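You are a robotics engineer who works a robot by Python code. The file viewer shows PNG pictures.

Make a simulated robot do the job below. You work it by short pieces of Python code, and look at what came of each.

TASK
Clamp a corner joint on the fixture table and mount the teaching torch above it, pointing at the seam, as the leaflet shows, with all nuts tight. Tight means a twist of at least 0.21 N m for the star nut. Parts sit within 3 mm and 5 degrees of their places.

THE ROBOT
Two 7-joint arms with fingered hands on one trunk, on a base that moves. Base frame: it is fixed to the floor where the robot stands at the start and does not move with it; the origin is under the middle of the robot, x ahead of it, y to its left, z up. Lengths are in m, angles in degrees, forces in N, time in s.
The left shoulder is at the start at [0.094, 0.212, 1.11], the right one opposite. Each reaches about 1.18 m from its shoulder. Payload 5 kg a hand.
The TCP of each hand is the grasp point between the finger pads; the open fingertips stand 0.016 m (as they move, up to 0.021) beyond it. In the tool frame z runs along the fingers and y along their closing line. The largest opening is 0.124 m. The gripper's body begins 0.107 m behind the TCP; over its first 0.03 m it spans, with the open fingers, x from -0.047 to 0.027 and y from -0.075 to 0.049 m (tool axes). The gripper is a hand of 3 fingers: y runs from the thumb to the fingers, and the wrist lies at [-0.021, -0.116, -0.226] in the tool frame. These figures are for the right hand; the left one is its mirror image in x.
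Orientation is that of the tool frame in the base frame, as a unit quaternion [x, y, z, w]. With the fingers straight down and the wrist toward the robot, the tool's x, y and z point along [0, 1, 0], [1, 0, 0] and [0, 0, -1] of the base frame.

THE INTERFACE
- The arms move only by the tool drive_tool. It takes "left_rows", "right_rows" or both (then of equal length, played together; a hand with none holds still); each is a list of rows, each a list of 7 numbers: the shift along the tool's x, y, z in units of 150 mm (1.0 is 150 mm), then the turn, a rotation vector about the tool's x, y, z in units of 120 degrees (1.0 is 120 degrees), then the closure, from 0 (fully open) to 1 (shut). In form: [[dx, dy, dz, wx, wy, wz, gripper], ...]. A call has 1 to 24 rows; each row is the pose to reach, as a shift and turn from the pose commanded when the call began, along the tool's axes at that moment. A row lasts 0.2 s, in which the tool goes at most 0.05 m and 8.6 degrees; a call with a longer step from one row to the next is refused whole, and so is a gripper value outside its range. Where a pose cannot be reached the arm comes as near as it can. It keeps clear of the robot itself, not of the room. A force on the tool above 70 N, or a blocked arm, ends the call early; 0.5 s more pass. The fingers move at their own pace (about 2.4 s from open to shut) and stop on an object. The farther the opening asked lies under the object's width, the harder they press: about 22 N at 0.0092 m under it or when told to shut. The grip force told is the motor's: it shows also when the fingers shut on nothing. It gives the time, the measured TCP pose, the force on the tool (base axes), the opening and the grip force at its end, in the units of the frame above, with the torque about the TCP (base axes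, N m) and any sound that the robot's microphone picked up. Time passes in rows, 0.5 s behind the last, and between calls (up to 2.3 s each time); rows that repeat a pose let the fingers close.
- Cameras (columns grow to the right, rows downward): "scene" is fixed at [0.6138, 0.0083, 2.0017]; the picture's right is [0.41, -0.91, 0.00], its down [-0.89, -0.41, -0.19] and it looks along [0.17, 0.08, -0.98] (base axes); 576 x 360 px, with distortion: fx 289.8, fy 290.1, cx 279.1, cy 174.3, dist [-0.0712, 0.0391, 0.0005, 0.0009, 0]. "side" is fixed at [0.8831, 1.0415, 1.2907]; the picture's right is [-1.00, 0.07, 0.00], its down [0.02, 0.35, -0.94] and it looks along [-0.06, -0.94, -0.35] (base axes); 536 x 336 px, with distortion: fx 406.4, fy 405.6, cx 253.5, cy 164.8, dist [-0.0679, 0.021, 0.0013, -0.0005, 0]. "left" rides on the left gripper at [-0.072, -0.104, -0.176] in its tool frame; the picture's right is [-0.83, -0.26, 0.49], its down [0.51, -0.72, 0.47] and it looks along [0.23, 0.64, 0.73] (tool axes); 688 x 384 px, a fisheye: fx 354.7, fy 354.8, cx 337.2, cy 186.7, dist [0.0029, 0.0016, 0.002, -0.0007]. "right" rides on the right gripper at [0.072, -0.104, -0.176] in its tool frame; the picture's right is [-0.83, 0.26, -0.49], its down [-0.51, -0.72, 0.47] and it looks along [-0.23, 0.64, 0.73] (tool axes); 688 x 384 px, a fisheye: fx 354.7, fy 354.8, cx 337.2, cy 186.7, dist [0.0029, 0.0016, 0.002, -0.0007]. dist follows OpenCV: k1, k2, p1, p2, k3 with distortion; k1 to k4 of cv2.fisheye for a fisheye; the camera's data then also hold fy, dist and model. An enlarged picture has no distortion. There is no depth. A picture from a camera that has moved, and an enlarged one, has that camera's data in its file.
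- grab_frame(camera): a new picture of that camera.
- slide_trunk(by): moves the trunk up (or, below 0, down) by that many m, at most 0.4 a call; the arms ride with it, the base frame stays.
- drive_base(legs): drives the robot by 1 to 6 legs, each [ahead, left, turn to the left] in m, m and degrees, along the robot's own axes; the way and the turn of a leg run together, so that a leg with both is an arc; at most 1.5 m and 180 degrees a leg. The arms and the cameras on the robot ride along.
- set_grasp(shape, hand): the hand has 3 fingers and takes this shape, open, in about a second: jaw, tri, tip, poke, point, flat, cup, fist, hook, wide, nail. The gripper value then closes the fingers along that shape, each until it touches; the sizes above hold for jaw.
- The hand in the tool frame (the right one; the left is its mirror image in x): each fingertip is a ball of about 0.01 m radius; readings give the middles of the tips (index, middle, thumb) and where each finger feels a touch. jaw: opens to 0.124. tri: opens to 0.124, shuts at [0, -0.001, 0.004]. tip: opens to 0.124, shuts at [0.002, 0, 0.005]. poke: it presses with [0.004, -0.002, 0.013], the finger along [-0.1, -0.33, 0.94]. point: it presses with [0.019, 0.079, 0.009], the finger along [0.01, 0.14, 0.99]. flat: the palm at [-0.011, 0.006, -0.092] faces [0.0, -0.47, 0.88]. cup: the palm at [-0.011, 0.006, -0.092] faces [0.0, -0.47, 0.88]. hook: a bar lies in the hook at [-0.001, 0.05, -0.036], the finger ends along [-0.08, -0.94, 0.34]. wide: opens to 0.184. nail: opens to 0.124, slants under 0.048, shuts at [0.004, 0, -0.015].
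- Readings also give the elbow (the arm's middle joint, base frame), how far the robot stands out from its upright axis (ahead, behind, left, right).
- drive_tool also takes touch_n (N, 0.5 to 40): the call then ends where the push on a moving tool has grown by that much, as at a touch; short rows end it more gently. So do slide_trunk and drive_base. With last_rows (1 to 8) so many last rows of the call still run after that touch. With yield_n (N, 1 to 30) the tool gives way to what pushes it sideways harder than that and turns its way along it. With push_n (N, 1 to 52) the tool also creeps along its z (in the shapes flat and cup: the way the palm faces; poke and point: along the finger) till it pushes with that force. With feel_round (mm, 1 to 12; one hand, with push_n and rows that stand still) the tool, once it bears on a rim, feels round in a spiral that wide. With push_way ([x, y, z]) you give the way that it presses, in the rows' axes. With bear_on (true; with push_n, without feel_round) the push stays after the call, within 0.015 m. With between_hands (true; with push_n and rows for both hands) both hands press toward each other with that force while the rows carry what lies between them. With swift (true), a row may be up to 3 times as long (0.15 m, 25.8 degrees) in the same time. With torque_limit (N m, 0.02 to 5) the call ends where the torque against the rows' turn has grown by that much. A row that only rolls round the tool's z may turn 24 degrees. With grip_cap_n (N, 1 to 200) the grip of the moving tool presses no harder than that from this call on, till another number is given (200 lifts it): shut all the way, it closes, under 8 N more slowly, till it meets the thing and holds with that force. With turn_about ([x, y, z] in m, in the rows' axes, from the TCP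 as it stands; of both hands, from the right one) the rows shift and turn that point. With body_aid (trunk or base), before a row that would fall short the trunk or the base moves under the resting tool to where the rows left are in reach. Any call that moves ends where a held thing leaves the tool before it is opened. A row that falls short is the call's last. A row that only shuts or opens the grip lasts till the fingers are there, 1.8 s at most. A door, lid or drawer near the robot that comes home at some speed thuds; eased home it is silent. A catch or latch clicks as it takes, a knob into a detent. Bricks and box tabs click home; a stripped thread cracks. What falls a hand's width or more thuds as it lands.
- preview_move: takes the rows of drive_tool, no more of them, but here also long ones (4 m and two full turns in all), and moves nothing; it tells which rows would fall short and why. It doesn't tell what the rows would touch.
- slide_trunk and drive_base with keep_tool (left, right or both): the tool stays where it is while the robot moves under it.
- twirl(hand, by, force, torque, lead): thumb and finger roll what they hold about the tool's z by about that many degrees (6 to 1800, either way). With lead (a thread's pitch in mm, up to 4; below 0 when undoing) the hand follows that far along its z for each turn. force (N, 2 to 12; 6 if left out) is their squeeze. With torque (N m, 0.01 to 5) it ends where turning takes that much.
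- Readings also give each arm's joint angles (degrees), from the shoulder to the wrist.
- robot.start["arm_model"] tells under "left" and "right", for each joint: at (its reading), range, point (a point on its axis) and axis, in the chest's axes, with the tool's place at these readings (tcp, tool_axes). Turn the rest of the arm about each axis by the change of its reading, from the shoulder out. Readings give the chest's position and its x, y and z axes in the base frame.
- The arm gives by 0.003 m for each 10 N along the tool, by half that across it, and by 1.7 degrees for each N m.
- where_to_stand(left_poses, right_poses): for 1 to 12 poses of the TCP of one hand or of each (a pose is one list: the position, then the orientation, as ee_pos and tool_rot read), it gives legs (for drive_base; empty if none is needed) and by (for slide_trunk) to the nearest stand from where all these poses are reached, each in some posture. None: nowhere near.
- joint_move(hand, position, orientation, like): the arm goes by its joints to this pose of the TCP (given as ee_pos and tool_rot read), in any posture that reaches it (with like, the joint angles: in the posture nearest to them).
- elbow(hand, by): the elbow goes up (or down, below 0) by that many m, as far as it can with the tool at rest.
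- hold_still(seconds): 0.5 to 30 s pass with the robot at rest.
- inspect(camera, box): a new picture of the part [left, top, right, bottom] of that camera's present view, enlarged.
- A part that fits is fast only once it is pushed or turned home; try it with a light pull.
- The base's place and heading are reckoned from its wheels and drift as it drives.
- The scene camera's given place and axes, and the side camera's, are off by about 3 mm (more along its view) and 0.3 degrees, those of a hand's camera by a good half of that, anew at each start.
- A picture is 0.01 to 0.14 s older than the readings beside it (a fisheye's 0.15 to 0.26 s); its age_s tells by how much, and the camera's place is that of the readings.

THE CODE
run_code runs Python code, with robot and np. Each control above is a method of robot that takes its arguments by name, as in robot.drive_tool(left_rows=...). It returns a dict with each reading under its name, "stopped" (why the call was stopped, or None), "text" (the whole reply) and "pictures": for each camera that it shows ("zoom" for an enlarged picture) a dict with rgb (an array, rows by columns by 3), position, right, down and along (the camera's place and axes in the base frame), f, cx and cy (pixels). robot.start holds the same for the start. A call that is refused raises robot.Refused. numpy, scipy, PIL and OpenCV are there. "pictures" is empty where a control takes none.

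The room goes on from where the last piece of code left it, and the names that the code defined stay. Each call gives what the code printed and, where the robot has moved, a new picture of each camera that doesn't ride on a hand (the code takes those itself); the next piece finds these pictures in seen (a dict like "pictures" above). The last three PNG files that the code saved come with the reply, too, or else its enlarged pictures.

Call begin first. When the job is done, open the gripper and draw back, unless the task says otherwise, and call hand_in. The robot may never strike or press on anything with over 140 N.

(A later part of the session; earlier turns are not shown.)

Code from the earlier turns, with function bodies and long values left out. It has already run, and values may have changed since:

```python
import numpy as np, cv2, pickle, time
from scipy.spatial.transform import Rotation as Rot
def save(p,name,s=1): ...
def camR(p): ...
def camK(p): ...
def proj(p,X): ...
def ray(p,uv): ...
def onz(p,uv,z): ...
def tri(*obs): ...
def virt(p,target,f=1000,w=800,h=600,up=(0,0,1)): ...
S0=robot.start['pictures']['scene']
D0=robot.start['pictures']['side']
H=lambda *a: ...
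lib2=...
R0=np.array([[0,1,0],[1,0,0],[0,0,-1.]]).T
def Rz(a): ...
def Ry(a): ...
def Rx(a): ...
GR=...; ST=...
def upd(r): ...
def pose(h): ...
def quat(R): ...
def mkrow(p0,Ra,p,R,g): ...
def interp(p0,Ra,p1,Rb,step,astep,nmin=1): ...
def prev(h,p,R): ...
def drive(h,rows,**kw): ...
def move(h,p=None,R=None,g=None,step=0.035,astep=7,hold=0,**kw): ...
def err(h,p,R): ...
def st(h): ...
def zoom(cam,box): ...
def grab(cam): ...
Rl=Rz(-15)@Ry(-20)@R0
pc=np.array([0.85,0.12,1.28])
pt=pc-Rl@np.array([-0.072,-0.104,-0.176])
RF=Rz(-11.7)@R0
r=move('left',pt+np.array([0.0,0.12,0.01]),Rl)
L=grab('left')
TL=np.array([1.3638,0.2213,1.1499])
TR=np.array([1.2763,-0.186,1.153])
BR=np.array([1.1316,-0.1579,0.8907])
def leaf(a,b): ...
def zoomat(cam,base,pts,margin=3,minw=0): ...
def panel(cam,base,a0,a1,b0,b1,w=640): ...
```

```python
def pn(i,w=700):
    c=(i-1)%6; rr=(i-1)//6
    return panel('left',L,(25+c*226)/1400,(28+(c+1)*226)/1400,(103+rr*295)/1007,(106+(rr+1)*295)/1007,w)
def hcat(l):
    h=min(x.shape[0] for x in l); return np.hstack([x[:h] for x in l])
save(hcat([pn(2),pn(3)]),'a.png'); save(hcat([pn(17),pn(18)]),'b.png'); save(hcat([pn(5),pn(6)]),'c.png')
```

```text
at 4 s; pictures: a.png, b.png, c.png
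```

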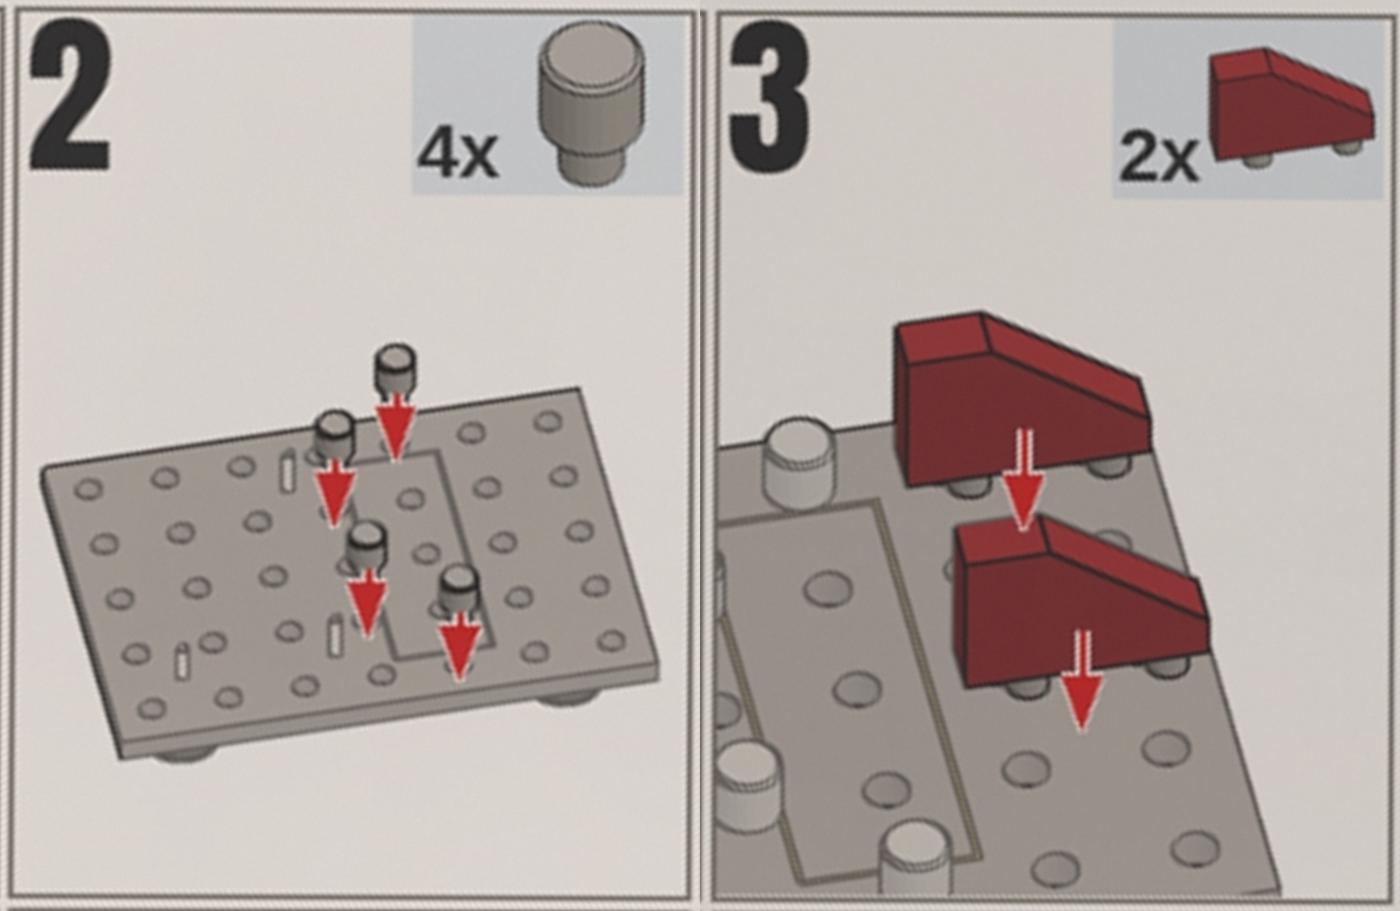

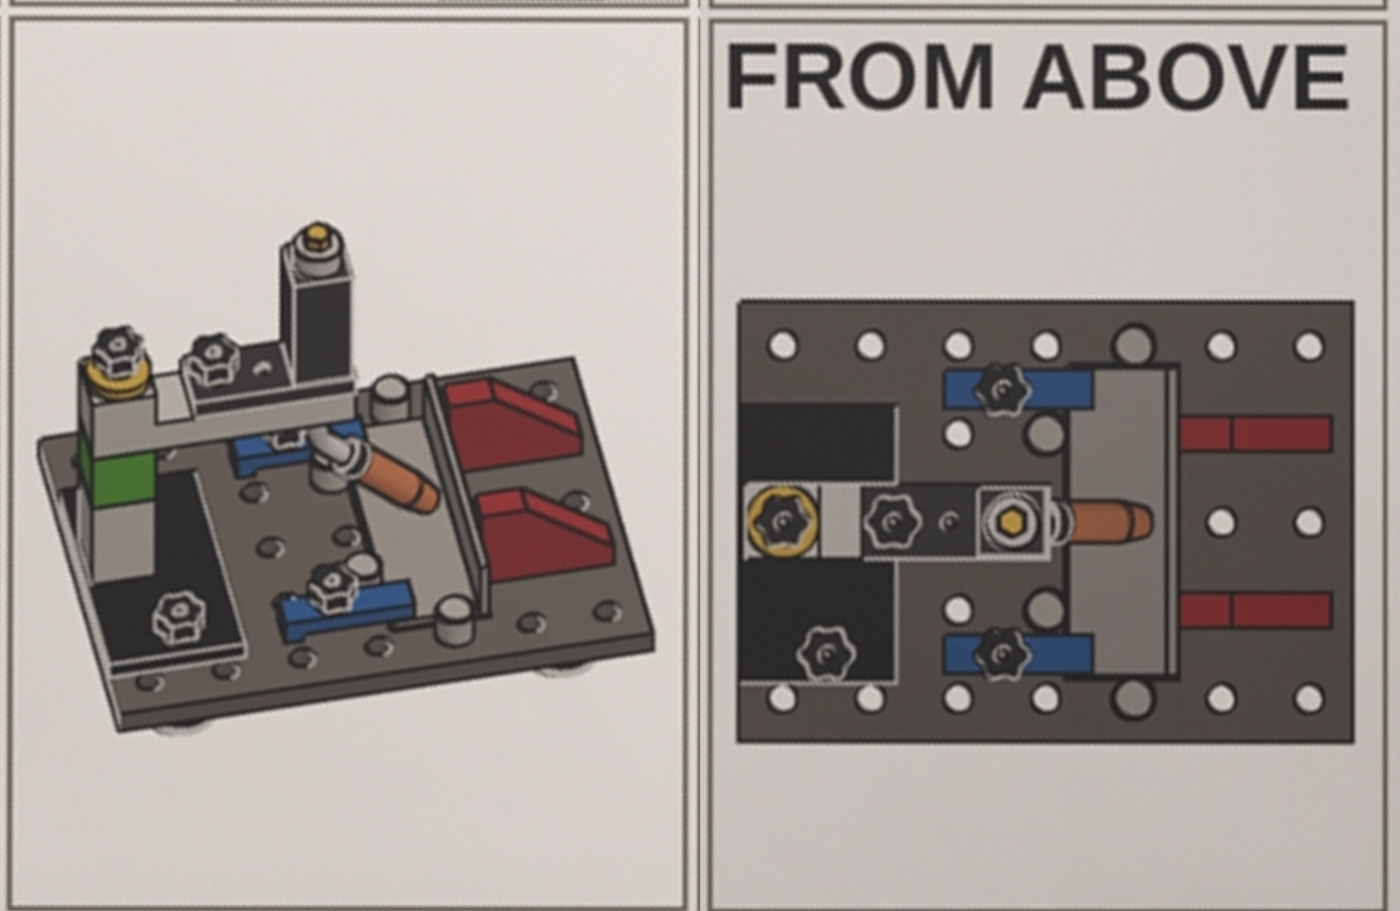

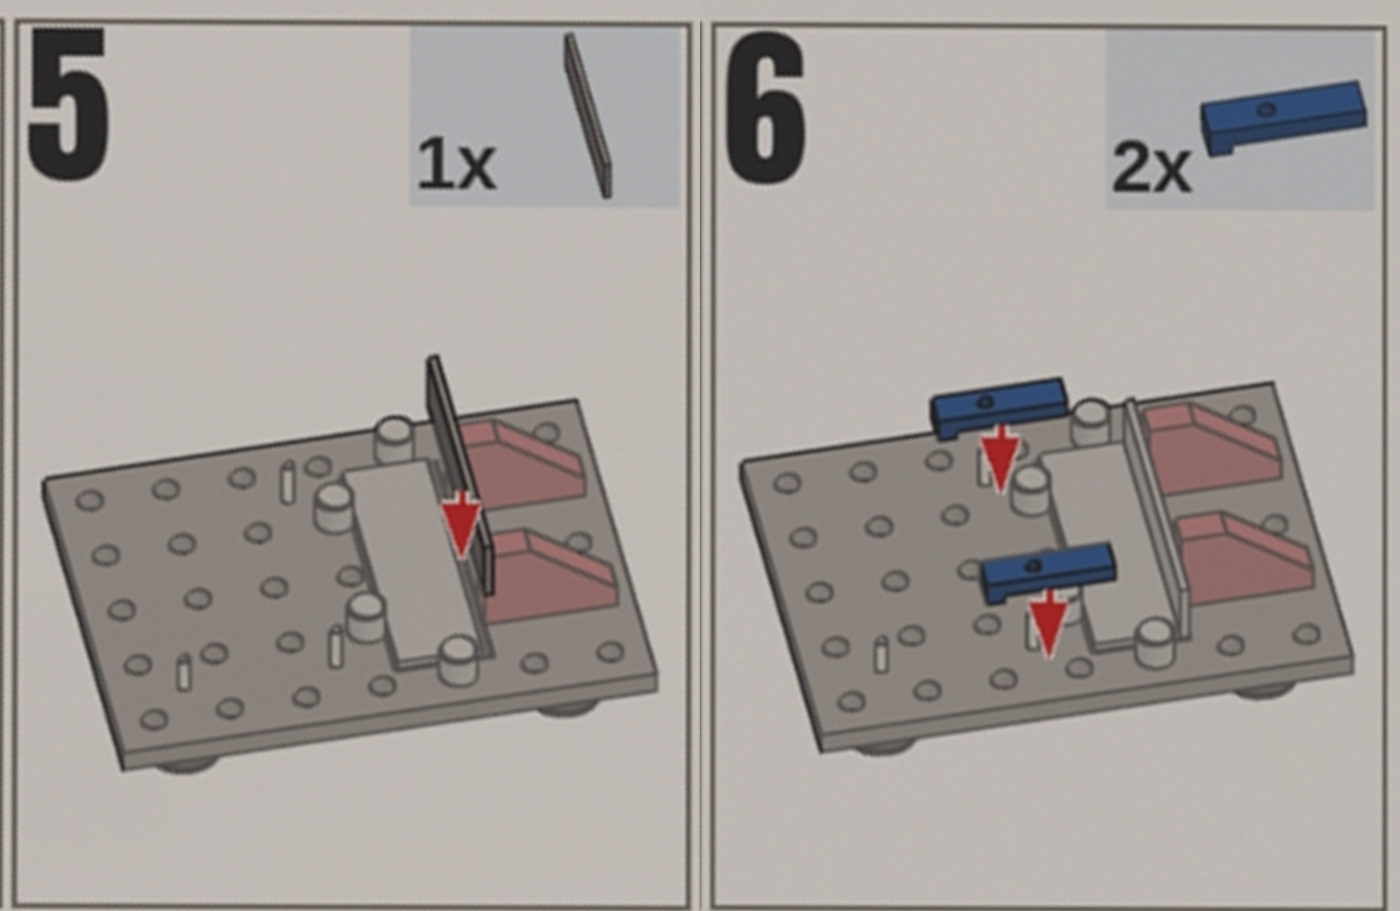

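```python
save(hcat([pn(7),pn(8)]),'a.png'); save(hcat([pn(12),pn(15)]),'b.png'); save(hcat([pn(4),pn(16)]),'c.png')
```

```text
at 4 s; pictures: a.png, b.png, c.png
```

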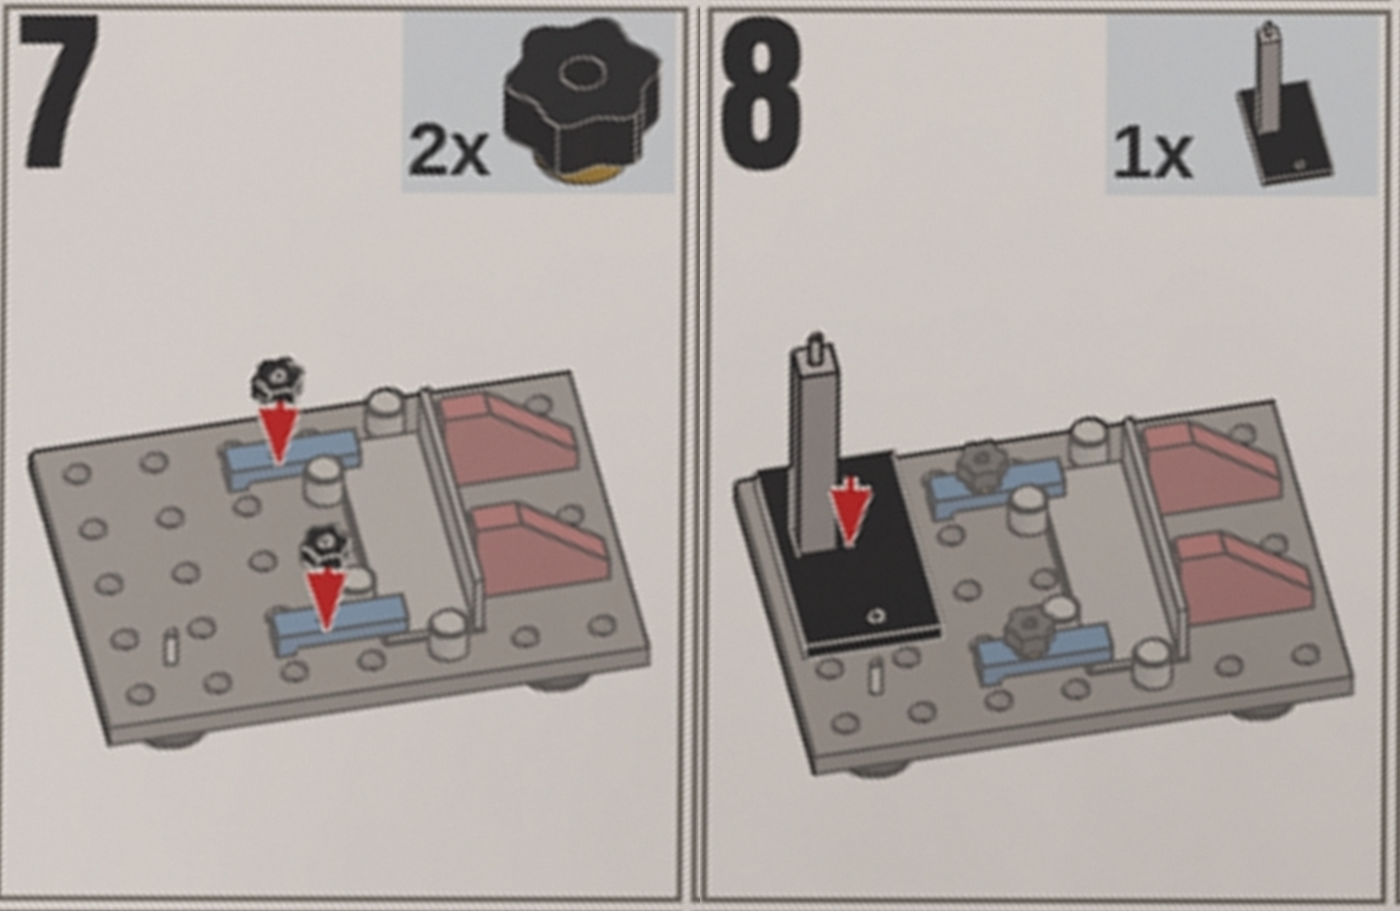

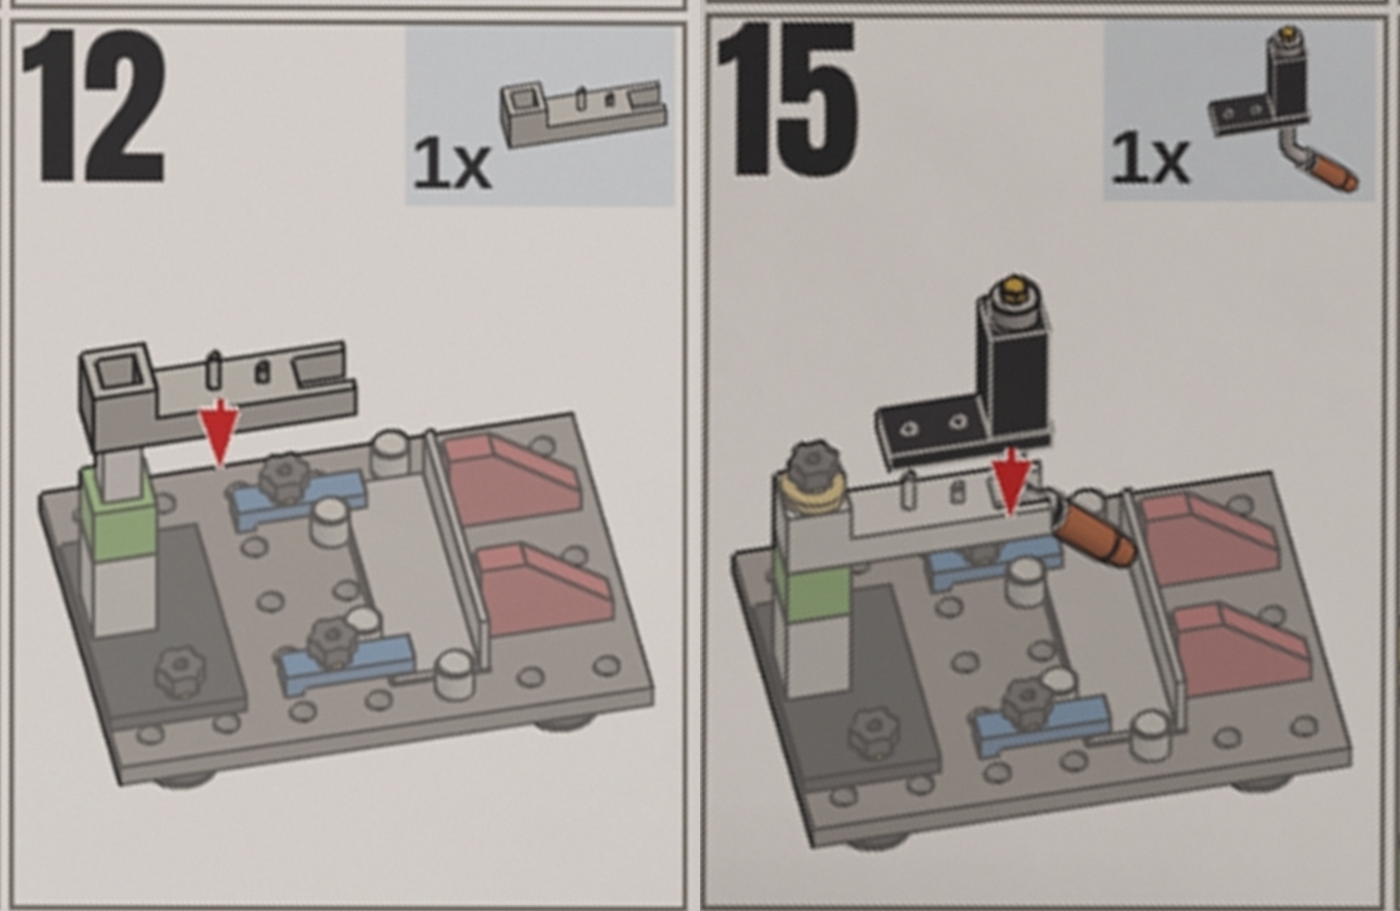

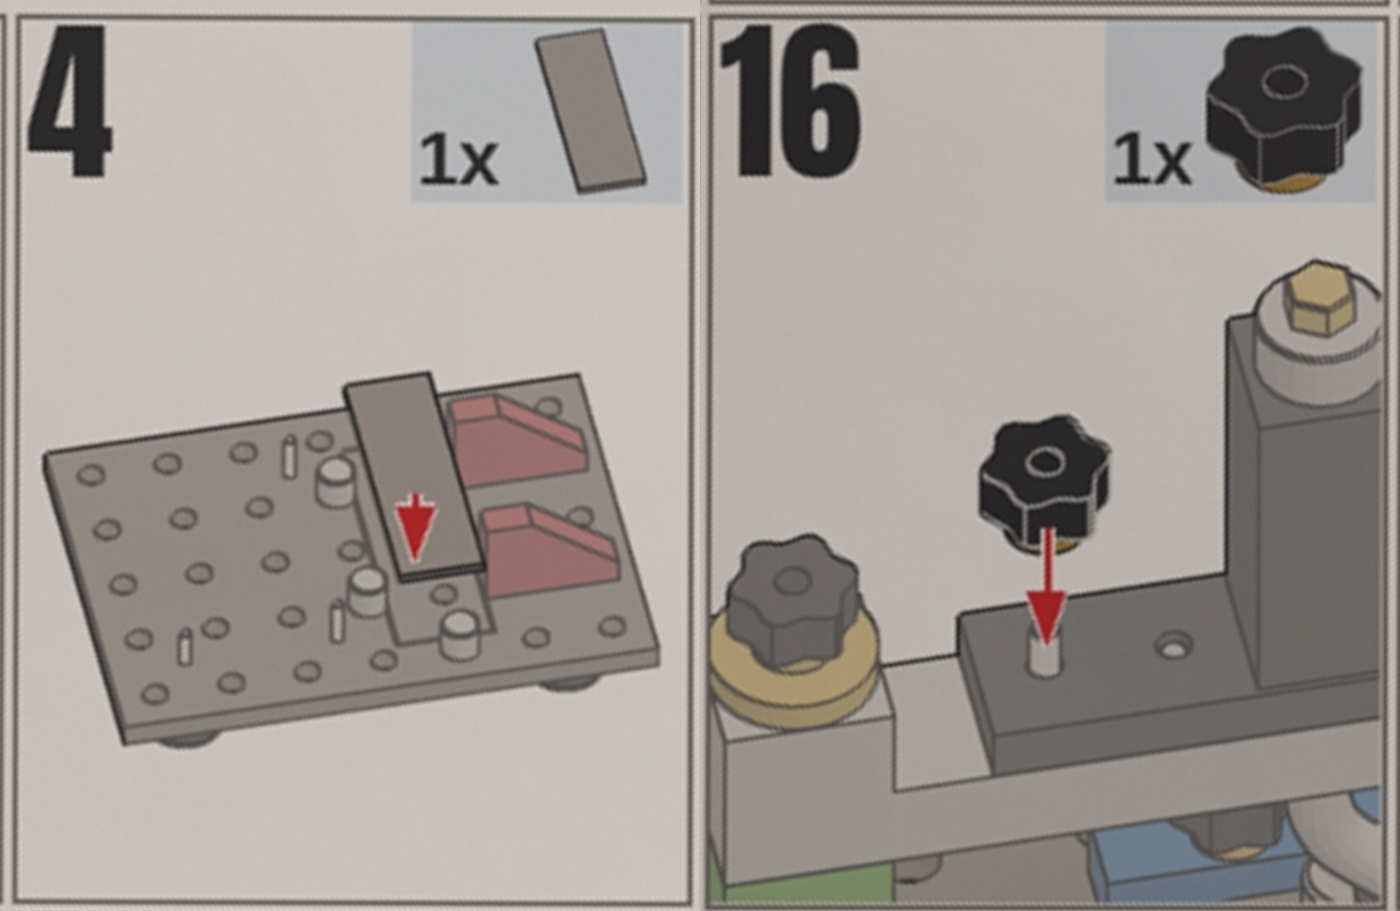

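```python
r=move('left',[0.70,0.29,1.13],R0); st('left')
r=upd(robot.slide_trunk(by=0.12)); print(r['text'])
```

```text
left t 6.7 p [0.6987 0.2926 1.1312] ypr [-0.16 -0.08 -0.08] F [0.4, -1.1, 0.3] T [-0.01, 0.01, 0.01] w 0.1236 gf 0.0 q [114.2, 56.2, -42.2, 114.7, 69.6, -104.3, 45.1]
clock: 8.8
left_ee_pos: [0.7004, 0.2913, 1.2517]
left_tool_rot: [0.708, 0.706, -0.001, -0.003]
left_wrist_force: [1.1, -0.3, 0.1]
left_ft_torque: [0.03, -0.01, 0.01]
left_grip_width: 0.1236
left_grasp_force: 0.0
left_shape: jaw
left_fingertips: [[-0.0092, 0.0709, 0.0036], [0.0161, 0.0715, 0.0054], [-0.0001, -0.0714, 0.0021]]
left_joint angles: [100.3, 47.5, -30.3, 111.5, 61.5, -112.7, 39.3]
left_elbow: [0.4044, 0.5514, 1.1476]
right_ee_pos: [0.6011, -0.2738, 1.1998]
right_tool_rot: [0.707, 0.707, 0.0, -0.001]
right_wrist_force: [0.0, 0.4, 0.1]
right_ft_torque: [-0.01, -0.01, 0.0]
right_grip_width: 0.1236
right_grasp_force: 0.0
right_shape: jaw
right_fingertips: [[0.0093, 0.071, 0.0045], [-0.0158, 0.0717, 0.0057], [-0.0005, -0.0718, 0.002]]
right_joint angles: [90.7, 52.6, -24.2, 128.9, 66.3, -114.9, 49.7]
right_elbow: [0.3578, -0.5826, 1.1168]
trunk travel left (down, up): [-0.42, 0.143]
robot x, y, heading: [-0.0027, 0.0011, -0.1]
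stands out: [0.796, 0.263, 0.65, 0.679]
chest position: [0.0573, 0.001, 1.2344]
chest axes: [[0.8806, 0.0, -0.4738], [0.0, 1.0, 0.0], [0.4738, 0.0, 0.8806]]
at 9 s; pictures: scene, side
```

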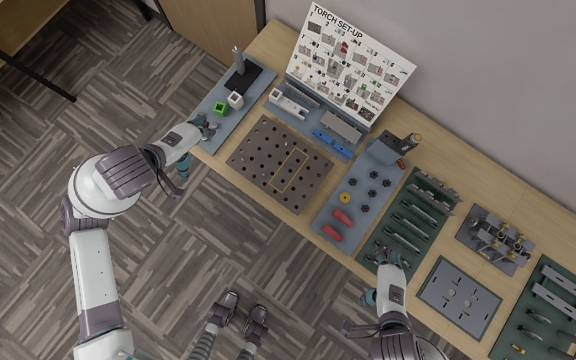

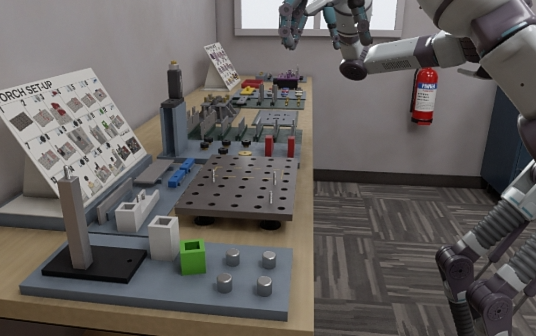

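```python
lib3 = r'''
from scipy.ndimage import map_coordinates, gaussian_filter
from scipy.optimize import least_squares
class Fr:
    """fixture frame: X right, Y away, Z up from plate top, in mm"""
    def __init__(s,o,yaw,R=None):
        s.o=np.array(o,float); s.yaw=yaw; s.R=Rz(yaw)@np.array([[0,-1,0],[1,0,0],[0,0,1.]]).T if R is None else R
    def w(s,P): return s.o+np.asarray(P,float)@s.R.T/1000
    def f(s,W): return (np.asarray(W,float)-s.o)@s.R*1000
def tof(p,Fm):
    """camera p re-expressed in the fixture frame (mm)"""
    q=dict(p); q['position']=Fm.f(p['position'])
    for k in('right','down','along'): q[k]=np.asarray(p[k])@Fm.R
    return q
def ortho(q,x0,x1,y0,y1,z,s=4):
    xs=x0+np.arange(int((x1-x0)*s))/s; ys=y1-np.arange(int((y1-y0)*s))/s
    A,B=np.meshgrid(xs,ys)
    m=proj(q,np.c_[A.ravel(),B.ravel(),np.full(A.size,z)]).reshape(len(ys),len(xs),2).astype(np.float32)
    return cv2.remap(np.asarray(q['rgb']).astype(np.uint8),m[...,0],m[...,1],cv2.INTER_CUBIC)
def ticks(im,x0,x1,y0,y1,s,d=10,grid=False):
    im=im.copy()
    for x in np.arange(np.ceil(x0/d)*d,x1,d):
        u=int(round((x-x0)*s)); cv2.line(im,(u,0),(u,8),(255,255,0),1); cv2.putText(im,str(int(x)),(u-12,22),0,0.4,(255,255,0),1)
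        if grid:
            for y in np.arange(np.ceil(y0/d)*d,y1,d):
                v=int(round((y1-y)*s)); cv2.circle(im,(u,v),1,(0,255,255),-1)
    for y in np.arange(np.ceil(y0/d)*d,y1,d):
        v=int(round((y1-y)*s)); cv2.line(im,(0,v),(8,v),(255,255,0),1); cv2.putText(im,str(int(y)),(10,v+4),0,0.4,(255,255,0),1)
    return im
def oview(q,x0,x1,y0,y1,z,s=4,d=10,grid=True): return ticks(ortho(q,x0,x1,y0,y1,z,s),x0,x1,y0,y1,s,d,grid)
def samp(q,P):
    uv=proj(q,P.reshape(-1,3)); im=q.get('_f')
    if im is None: im=q['_f']=np.asarray(q['rgb']).astype(np.float32)
    out=np.stack([map_coordinates(im[...,c],[uv[:,1],uv[:,0]],order=1,cval=np.nan) for c in range(3)],-1)
    return out.reshape(P.shape[:-1]+(3,))
def fitcirc(q,c,r,search=4,free_r=False,n=48,band=0.9):
    """circle of radius r in the plane z=c[2]; returns centre, r, rms, inlier share"""
    c=np.array(c,float); th=np.arange(n)*2*np.pi/n; e=np.c_[np.cos(th),np.sin(th),0*th]
    if search>0:
        g=np.arange(-search,search+.01,0.5); A,B=np.meshgrid(g,g); C=c+np.c_[A.ravel(),B.ravel(),0*A.ravel()]
        d=np.linalg.norm(samp(q,C[:,None]+e*(r+.6))-samp(q,C[:,None]+e*(r-.6)),axis=-1)
        sc=np.nan_to_num(np.sqrt(d)).mean(1); c=C[np.argmax(sc)]
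    for it in range(3):
        rr=r+np.arange(-band,band+.001,0.05); P=c+e[:,None]*rr[None,:,None]
        d=np.linalg.norm(samp(q,P+e[:,None]*.25)-samp(q,P-e[:,None]*.25),axis=-1)
        ok=~np.isnan(d).any(1); d=np.nan_to_num(d); d=gaussian_filter(d,(0,2))
        k=d.argmax(1); ok&=(k>0)&(k<len(rr)-1)&(d.max(1)>3)
        if ok.sum()<n*0.4: return c,r,9,ok.mean()
        E=(c+e*rr[k][:,None])[ok,:2]
        f=lambda v:np.linalg.norm(E-v[:2],axis=1)-(v[2] if free_r else r)
        o=least_squares(f,[c[0],c[1],r],loss='cauchy',f_scale=0.1); c[:2]=o.x[:2]
        if free_r: r=o.x[2]
    res=f(o.x); inl=np.abs(res)<0.3
    return c,r,float(np.sqrt(np.mean(res[inl]**2))) if inl.any() else 9,inl.sum()/n
HOLES=np.array([[x,y,0.] for x in range(-150,151,50) for y in range(-100,101,50)])
'''
open('lib3.py','w').write(lib3); exec(lib3)
Fs=Fr([0.8426,0.1098,0.908],-11.7)
zp=zoom('scene',[220,110,340,218]); q=tof(zp,Fs)
for h in HOLES[::3]:
    c,r_,e,n=fitcirc(q,h,8,free_r=True); print(h[:2],np.round(c[:2]-h[:2],2),round(r_,2),round(e,2),round(n,2))
def mosaic(cam,base,Fm,x0,x1,y0,y1,z,s,nx,ny):
    rows=[]
    for j in range(ny):
        row=[]
        for i in range(nx):
            a0=x0+(x1-x0)*i/nx;a1=x0+(x1-x0)*(i+1)/nx;b1=y1-(y1-y0)*j/ny;b0=y1-(y1-y0)*(j+1)/ny
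            zz=zoomat(cam,base,Fm.w([[a0,b0,z],[a1,b0,z],[a1,b1,z],[a0,b1,z]]))
            row.append(ortho(tof(zz,Fm),a0,a1,b0,b1,z,s))
        rows.append(np.hstack(row))
    return np.vstack(rows)
im=mosaic('scene',S0,Fs,-450,450,-160,340,-25,1.6,6,4); save(ticks(im,-450,450,-160,340,1.6,50,True),'a.png')
```

```text
[-150. -100.] [-0.18  1.29] 8.06 0.12 0.71
[-150.   50.] [-0.45  0.81] 7.93 0.14 0.75
[-100.  -50.] [-0.46  1.19] 8.01 0.13 0.9
[-100.  100.] [-0.68  0.48] 8.0 0.13 0.92
[-50.   0.] [-0.8   1.02] 7.97 0.13 0.92
[   0. -100.] [-0.84  1.7 ] 7.98 0.14 0.77
[ 0. 50.] [-1.08  0.9 ] 7.97 0.12 0.98
[ 50. -50.] [-1.09  1.51] 7.98 0.11 0.83
[ 50. 100.] [-1.18  0.8 ] 7.98 0.14 0.92
[100.   0.] [-1.34  1.34] 8.01 0.15 0.81
[ 150. -100.] [-1.41  1.8 ] 7.98 0.16 0.88
[150.  50.] [-1.7   1.17] 8.06 0.12 0.79
at 9 s; pictures: a.png
```

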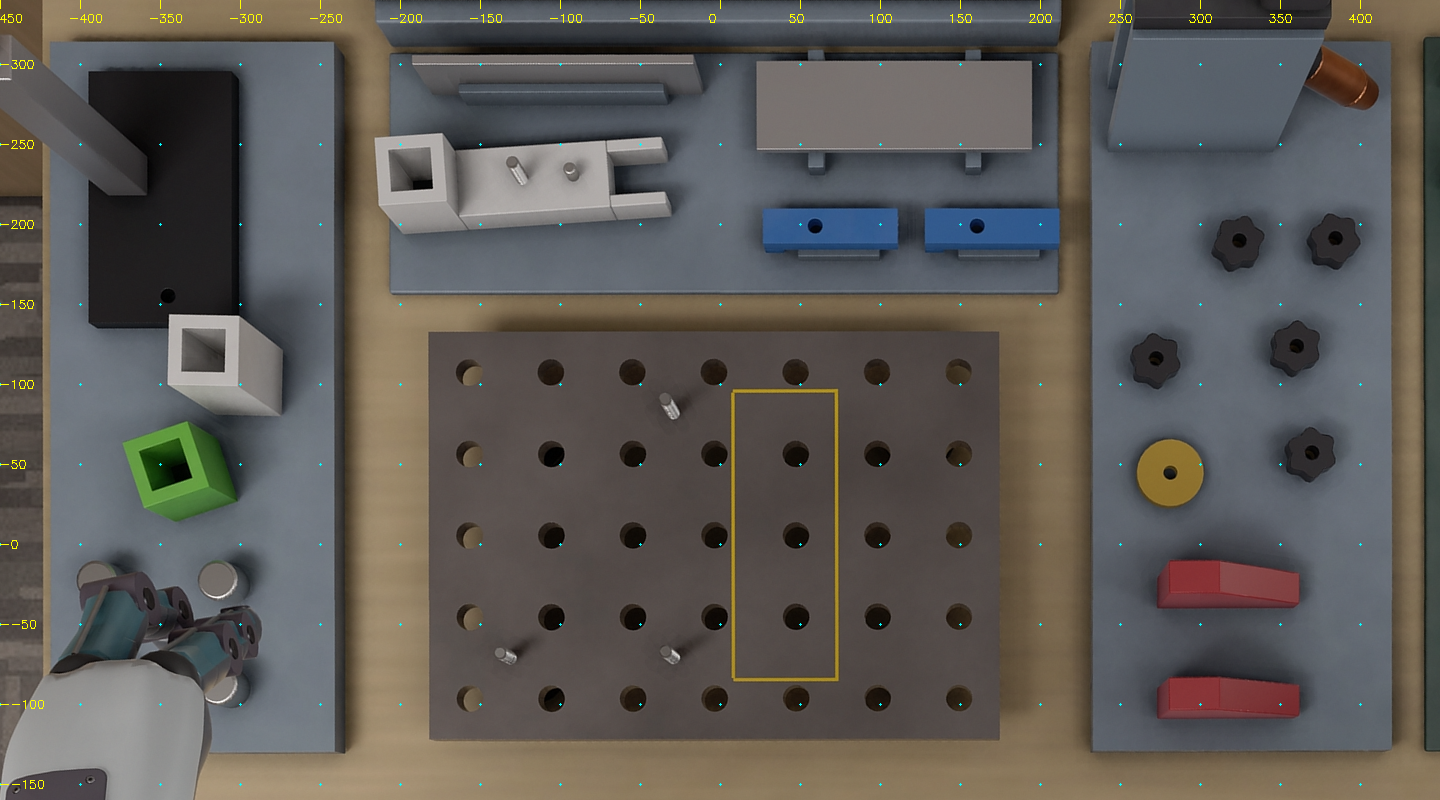

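```python
lib4 = r'''
def holeobs(q,holes=HOLES,search=4,minshare=0.6):
    out=[]
    for h in holes:
        uv=proj(q,h+np.array([[9,0,0],[-9,0,0],[0,9,0],[0,-9,0]])); Hh,W=q['rgb'].shape[:2]
        if (uv<2).any() or (uv[:,0]>W-3).any() or (uv[:,1]>Hh-3).any(): continue
        if np.dot(h-q['position'],q['along'])<=0: continue
        c,r_,e,n=fitcirc(q,h,8,search=search)
        if n>=minshare and e<0.2: out.append((h,proj(q,c)[0],c))
    return out
def adj(p,d):
    """shift d[:3] (mm, base axes) and turn d[3:] (deg, base axes) of a camera"""
    q=dict(p); q['position']=np.asarray(p['position'])+np.asarray(d[:3])/1000
    M=Rot.from_rotvec(np.radians(d[3:6])).as_matrix()
    for k in('right','down','along'): q[k]=M@np.asarray(p[k])
    return q
'''
open('lib4.py','w').write(lib4); exec(lib4)
zs1=zoom('side',[170,145,305,230]); zs2=zoom('scene',[220,110,340,218])
o1=holeobs(tof(zs1,Fs),search=9,minshare=0.45); o2=holeobs(tof(zs2,Fs)); print(len(o1),len(o2))
for h,uv,c in o1: print(h[:2],np.round(c[:2]-h[:2],1),end='; ')
def res(v):
    Fm=Fr(Fs.o+v[:3]/1000,Fs.yaw+v[3]); out=[]
    for z,o,d in((zs1,o1,v[4:10]),(zs2,o2,v[10:16])):
        q=tof(adj(z,d),Fm); out.append(((proj(q,[a[0] for a in o])-np.array([a[1] for a in o]))/0.3).ravel())
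        out.append(d/np.array([3,3,3,.3,.3,.3]))
    return np.concatenate(out)
o=least_squares(res,np.zeros(16),loss='soft_l1'); print(o.x, np.std(o.fun))
Fs0=Fr(Fs.o+o.x[:3]/1000,Fs.yaw+o.x[3]); CADJ={'side':o.x[4:10],'scene':o.x[10:16]}; print(Fs0.o,Fs0.yaw)
def fz(cam,pts,margin=2):
    base=tof(adj(S0 if cam=='scene' else D0,CADJ[cam]),Fs0)
    return tof(adj(zoomat(cam,base,np.array(pts,float),margin),CADJ[cam]),Fs0)
tgt=Fs0.w([0,-700,0]); print(tgt)
```

```text
34 34
[-150. -100.] [ 0.7 -1.8]; [-150.  -50.] [ 0.5 -1.9]; [-150.    0.] [-0.  -1.9]; [-150.   50.] [-0.3 -2. ]; [-150.  100.] [-0.5 -2.1]; [-100. -100.] [ 0.9 -1.7]; [-100.  -50.] [ 0.6 -1.7]; [-100.    0.] [ 0.4 -1.7]; [-100.   50.] [ 0.  -1.8]; [-100.  100.] [-0.4 -1.8]; [ -50. -100.] [ 1.3 -1.4]; [-50. -50.] [ 0.9 -1.4]; [-50.   0.] [ 0.6 -1.5]; [-50.  50.] [ 0.3 -1.4]; [-50. 100.] [-0.2 -1.6]; [   0. -100.] [ 1.6 -1.1]; [  0. -50.] [ 1.4 -1.2]; [0. 0.] [ 1.  -1.2]; [ 0. 50.] [ 0.7 -1.2]; [  0. 100.] [ 0.5 -1.2]; [  50. -100.] [ 1.6 -0.9]; [ 50. -50.] [ 1.6 -1. ]; [50.  0.] [ 1.3 -0.9]; [50. 50.] [ 0.8 -0.9]; [ 100. -100.] [ 2.4 -0.8]; [100. -50.] [ 2.  -0.8]; [100.   0.] [ 1.8 -0.7]; [100.  50.] [ 1.2 -0.7]; [100. 100.] [ 0.9 -0.7]; [ 150. -100.] [ 2.7 -0.5]; [150. -50.] [ 2.4 -0.5]; [150.   0.] [ 2.1 -0.4]; [150.  50.] [ 1.7 -0.4]; [150. 100.] [ 1.2 -0.4]; [ 1.7321  0.4427 -3.3305  0.2923  1.3808 -0.0134 -1.1912  0.1339 -0.0948  0.0649 -1.3807  0.0133  1.1912 -0.0774 -0.0594  0.1948] 0.22474715165727863
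[0.8443 0.1102 0.9047] -11.407691627825809
[0.1582 0.2487 0.9047]
at 9 s; pictures: 068_zoom.png, 069_zoom.png
```

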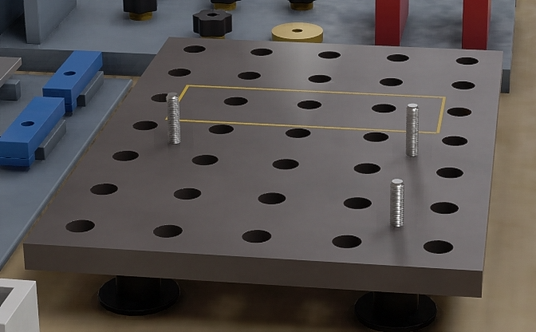

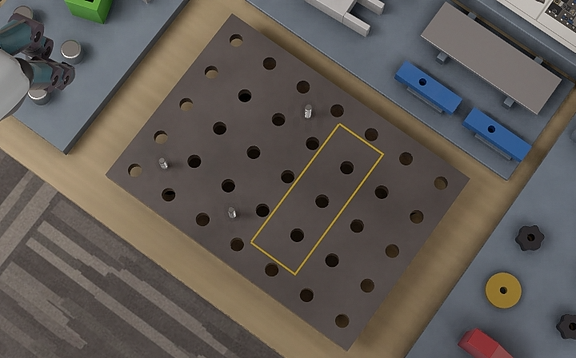

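```python
r=upd(robot.drive_base(legs=[[0.16,0.248,0],[0,0,-11.3]])); print(r['text'])
```

```text
clock: 12.9
left_ee_pos: [0.9034, 0.398, 1.2523]
left_tool_rot: [0.774, 0.633, 0.0, -0.003]
left_wrist_force: [-0.4, 0.1, 0.1]
left_ft_torque: [0.02, 0.0, -0.01]
left_grip_width: 0.1236
left_grasp_force: 0.1
left_shape: jaw
left_fingertips: [[-0.0092, 0.0709, 0.0036], [0.0161, 0.0715, 0.0054], [-0.0001, -0.0714, 0.0021]]
left_joint angles: [100.5, 47.4, -30.3, 111.5, 61.5, -112.8, 39.3]
left_elbow: [0.6687, 0.7109, 1.1505]
right_ee_pos: [0.6957, -0.1354, 1.2025]
right_tool_rot: [0.774, 0.633, 0.0, 0.0]
right_wrist_force: [0.6, -0.9, -0.4]
right_ft_torque: [-0.03, -0.03, 0.01]
right_grip_width: 0.1236
right_grasp_force: 0.1
right_shape: jaw
right_fingertips: [[0.0093, 0.071, 0.0045], [-0.0158, 0.0717, 0.0057], [-0.0005, -0.0718, 0.002]]
right_joint angles: [90.9, 52.6, -24.1, 128.8, 66.4, -115.0, 49.7]
right_elbow: [0.3987, -0.3931, 1.1166]
trunk travel left (down, up): [-0.42, 0.143]
robot x, y, heading: [0.1595, 0.2505, -11.3]
stands out: [0.795, 0.264, 0.649, 0.68]
chest position: [0.2173, 0.239, 1.2347]
chest axes: [[0.8636, -0.1734, -0.4734], [0.1971, 0.9804, 0.0005], [0.464, -0.0937, 0.8808]]
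at 13 s; pictures: scene, side
```

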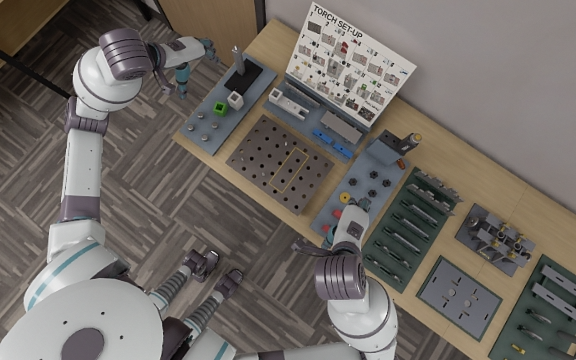

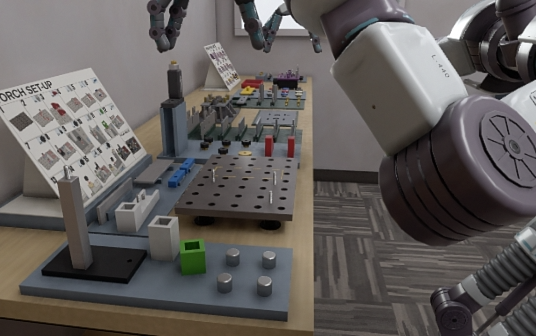

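```python
FM={'left':Fr(Fs0.o,Fs0.yaw),'right':Fr(Fs0.o,Fs0.yaw)}
lib5 = r'''
RT0=np.array([[-1,0,0],[0,1,0],[0,0,-1.]]).T   # tool axes in the fixture frame at yaw 0
def RF(yaw=0,pitch=0,roll=0): return Rz(yaw)@Rx(pitch)@Ry(roll)@RT0
def fpose(h):
    p,R=pose(h); return FM[h].f(p),FM[h].R.T@R
def go(h,P,yaw=0,pitch=0,roll=0,R=None,**kw):
    R=RF(yaw,pitch,roll) if R is None else R
    return move(h,FM[h].w(P),FM[h].R@R,**kw)
def pv(h,P,yaw=0,pitch=0,roll=0): return prev(h,FM[h].w(P),FM[h].R@RF(yaw,pitch,roll))
def still(s=0.5): return upd(robot.hold_still(seconds=s))
def fst(h):
    P,R=fpose(h); e=Rot.from_matrix(R@RT0.T).as_euler('ZXY',degrees=True)
    print(h[0],'t',ST['clock'],'P',np.round(P,1),'ypr',np.round(e,2),'F',np.round(np.array(ST[h+'_wrist_force'])@FM[h].R,1),'T',np.round(np.array(ST[h+'_ft_torque'])@FM[h].R,2),'w',ST[h+'_grip_width'],'gf',ST[h+'_grasp_force'])
'''
open('lib5.py','w').write(lib5); exec(lib5)
go('left',[-200,-30,330]); fst('left')
go('left',[-120,-30,140]); fst('left'); still(); fst('left'); still(); fst('left')
t=time.time(); L=grab('left'); print(time.time()-t); save(L,'a.png',2)
q=tof(L,FM['left']); save(oview(q,-200,200,-150,150,0,3,50),'b.png')
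```

```text
l t 13.9 P [-201.6  -29.3  330.1] ypr [-0.04 -0.02  0.16] F [-0.5 -0.3  0.1] T [0.01 0.01 0.01] w 0.1236 gf 0.1
l t 15.6 P [-118.9  -30.4  140.5] ypr [-0.04  0.09 -0.07] F [1.  0.6 0.5] T [-0.    0.01  0.02] w 0.1236 gf 0.0
l t 16.1 P [-119.5  -30.2  140.8] ypr [-0.04  0.12 -0.4 ] F [-0.6  0.4 -0.4] T [-0.01  0.02 -0.01] w 0.1236 gf 0.0
l t 16.6 P [-118.9  -29.7  141.5] ypr [-0.04  0.12 -0.4 ] F [-0.4  0.   0.4] T [-0.01 -0.   -0.02] w 0.1236 gf 0.2
1.741886854171753
at 17 s; pictures: scene, side, a.png, b.png
```

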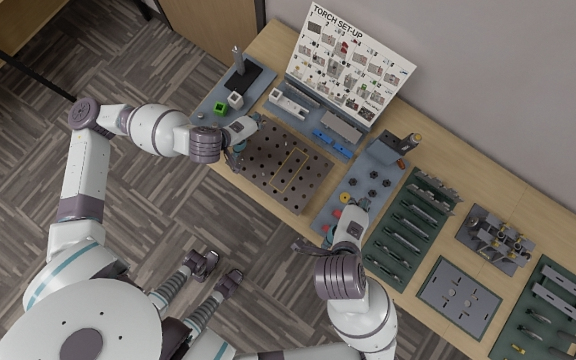

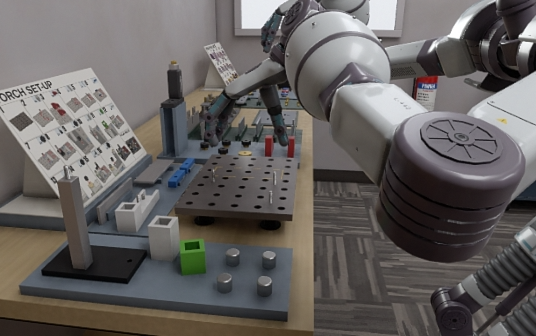

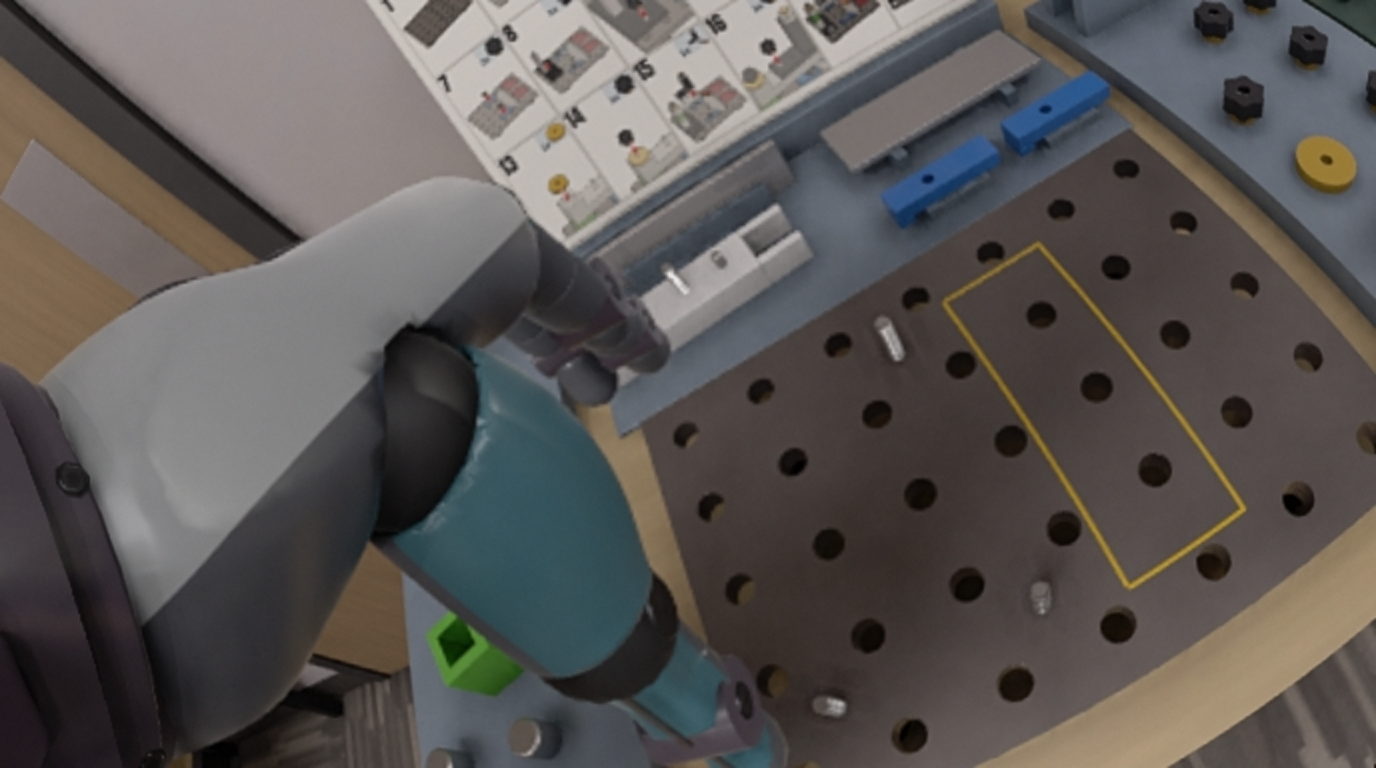

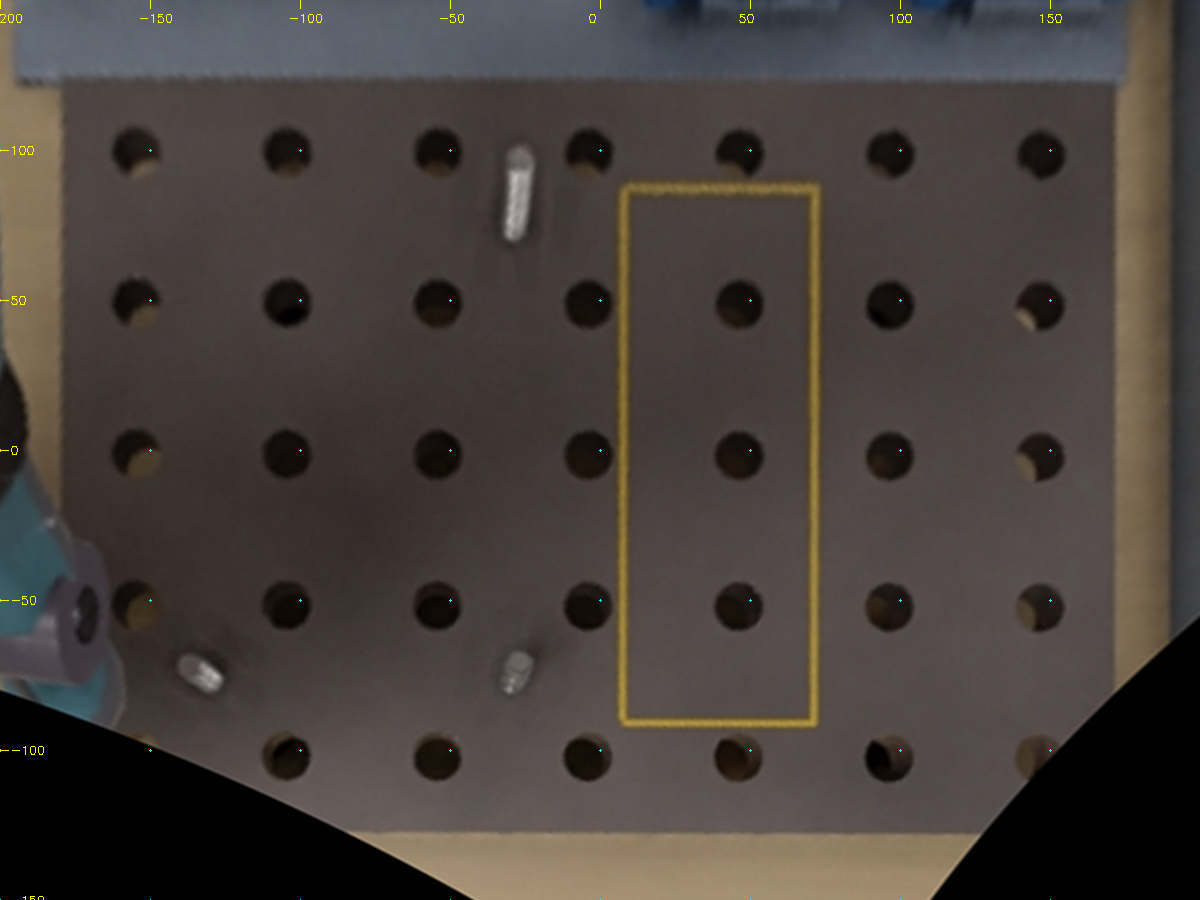

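```python
lib6 = r'''
def adjf(q,d):
    o=dict(q); o['position']=np.asarray(q['position'])+np.asarray(d[:3])
    M=Rot.from_rotvec(np.radians(d[3:6])).as_matrix()
    for k in('right','down','along'): o[k]=M@np.asarray(q[k])
    return o
def pnp(q,holes=HOLES,search=7,prior=None):
    n=0
    for s in(search,0):
        ob=holeobs(q,holes,search=s)
        if len(ob)<3: return q,len(ob),9
        X=np.array([a[0] for a in ob]); U=np.array([a[1] for a in ob])
        pr=np.array([30,30,30,5,5,5.]) if prior is None else np.array(prior)
        o=least_squares(lambda d:np.r_[(proj(adjf(q,d),X)-U).ravel()/0.15,d/pr],np.zeros(6),loss='soft_l1')
        q=adjf(q,o.x)
    return q,len(ob),float(np.sqrt(np.mean((proj(q,X)-U)**2)))
def T(R,p):
    M=np.eye(4); M[:3,:3]=R; M[:3,3]=p; return M
def camT(q): return T(camR(q),q['position'])
'''
open('lib6.py','w').write(lib6); exec(lib6)
CAL={'left':[],'right':[]}
def calshot(h):
    still(); p=grab(h); q0=tof(p,Fs0); q,n,e=pnp(tof(p,FM[h]))
    P,R=pose(h); CAL[h].append(dict(rep=camT(q0),true=camT(q),tool=T(Fs0.R.T@R,Fs0.f(P)),n=n,e=e,pic=p,q=ST[h+'_joint angles']))
    D=camT(q)@np.linalg.inv(camT(q0)); c=np.linalg.inv(CAL[h][-1]['tool'])@camT(q0)
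    print(n,round(e,2),'true',np.round(q['position'],2),'true-rep',np.round(q['position']-q0['position'],2),np.round(np.degrees(Rot.from_matrix(D[:3,:3]).as_rotvec()),2),'cam in tool',np.round(c[:3,3],1))
for i in range(4): calshot('left')
```

```text
20 0.1 true [ -46.22 -131.47  315.91] true-rep [ 3.1   3.59 -1.52] [-0.23 -0.26  0.14] cam in tool [ -70.9 -104.9 -175.6]
21 0.09 true [ -46.07 -131.69  315.81] true-rep [ 3.25  3.37 -1.62] [-0.19 -0.23  0.13] cam in tool [ -70.9 -104.9 -175.6]
22 0.09 true [ -46.17 -131.7   315.78] true-rep [ 3.13  3.45 -1.65] [-0.19 -0.25  0.12] cam in tool [ -70.9 -105.  -175.6]
23 0.11 true [ -46.11 -131.67  315.82] true-rep [ 3.21  3.38 -1.62] [-0.19 -0.24  0.12] cam in tool [ -70.9 -104.9 -175.6]
at 19 s; pictures: scene, side
```

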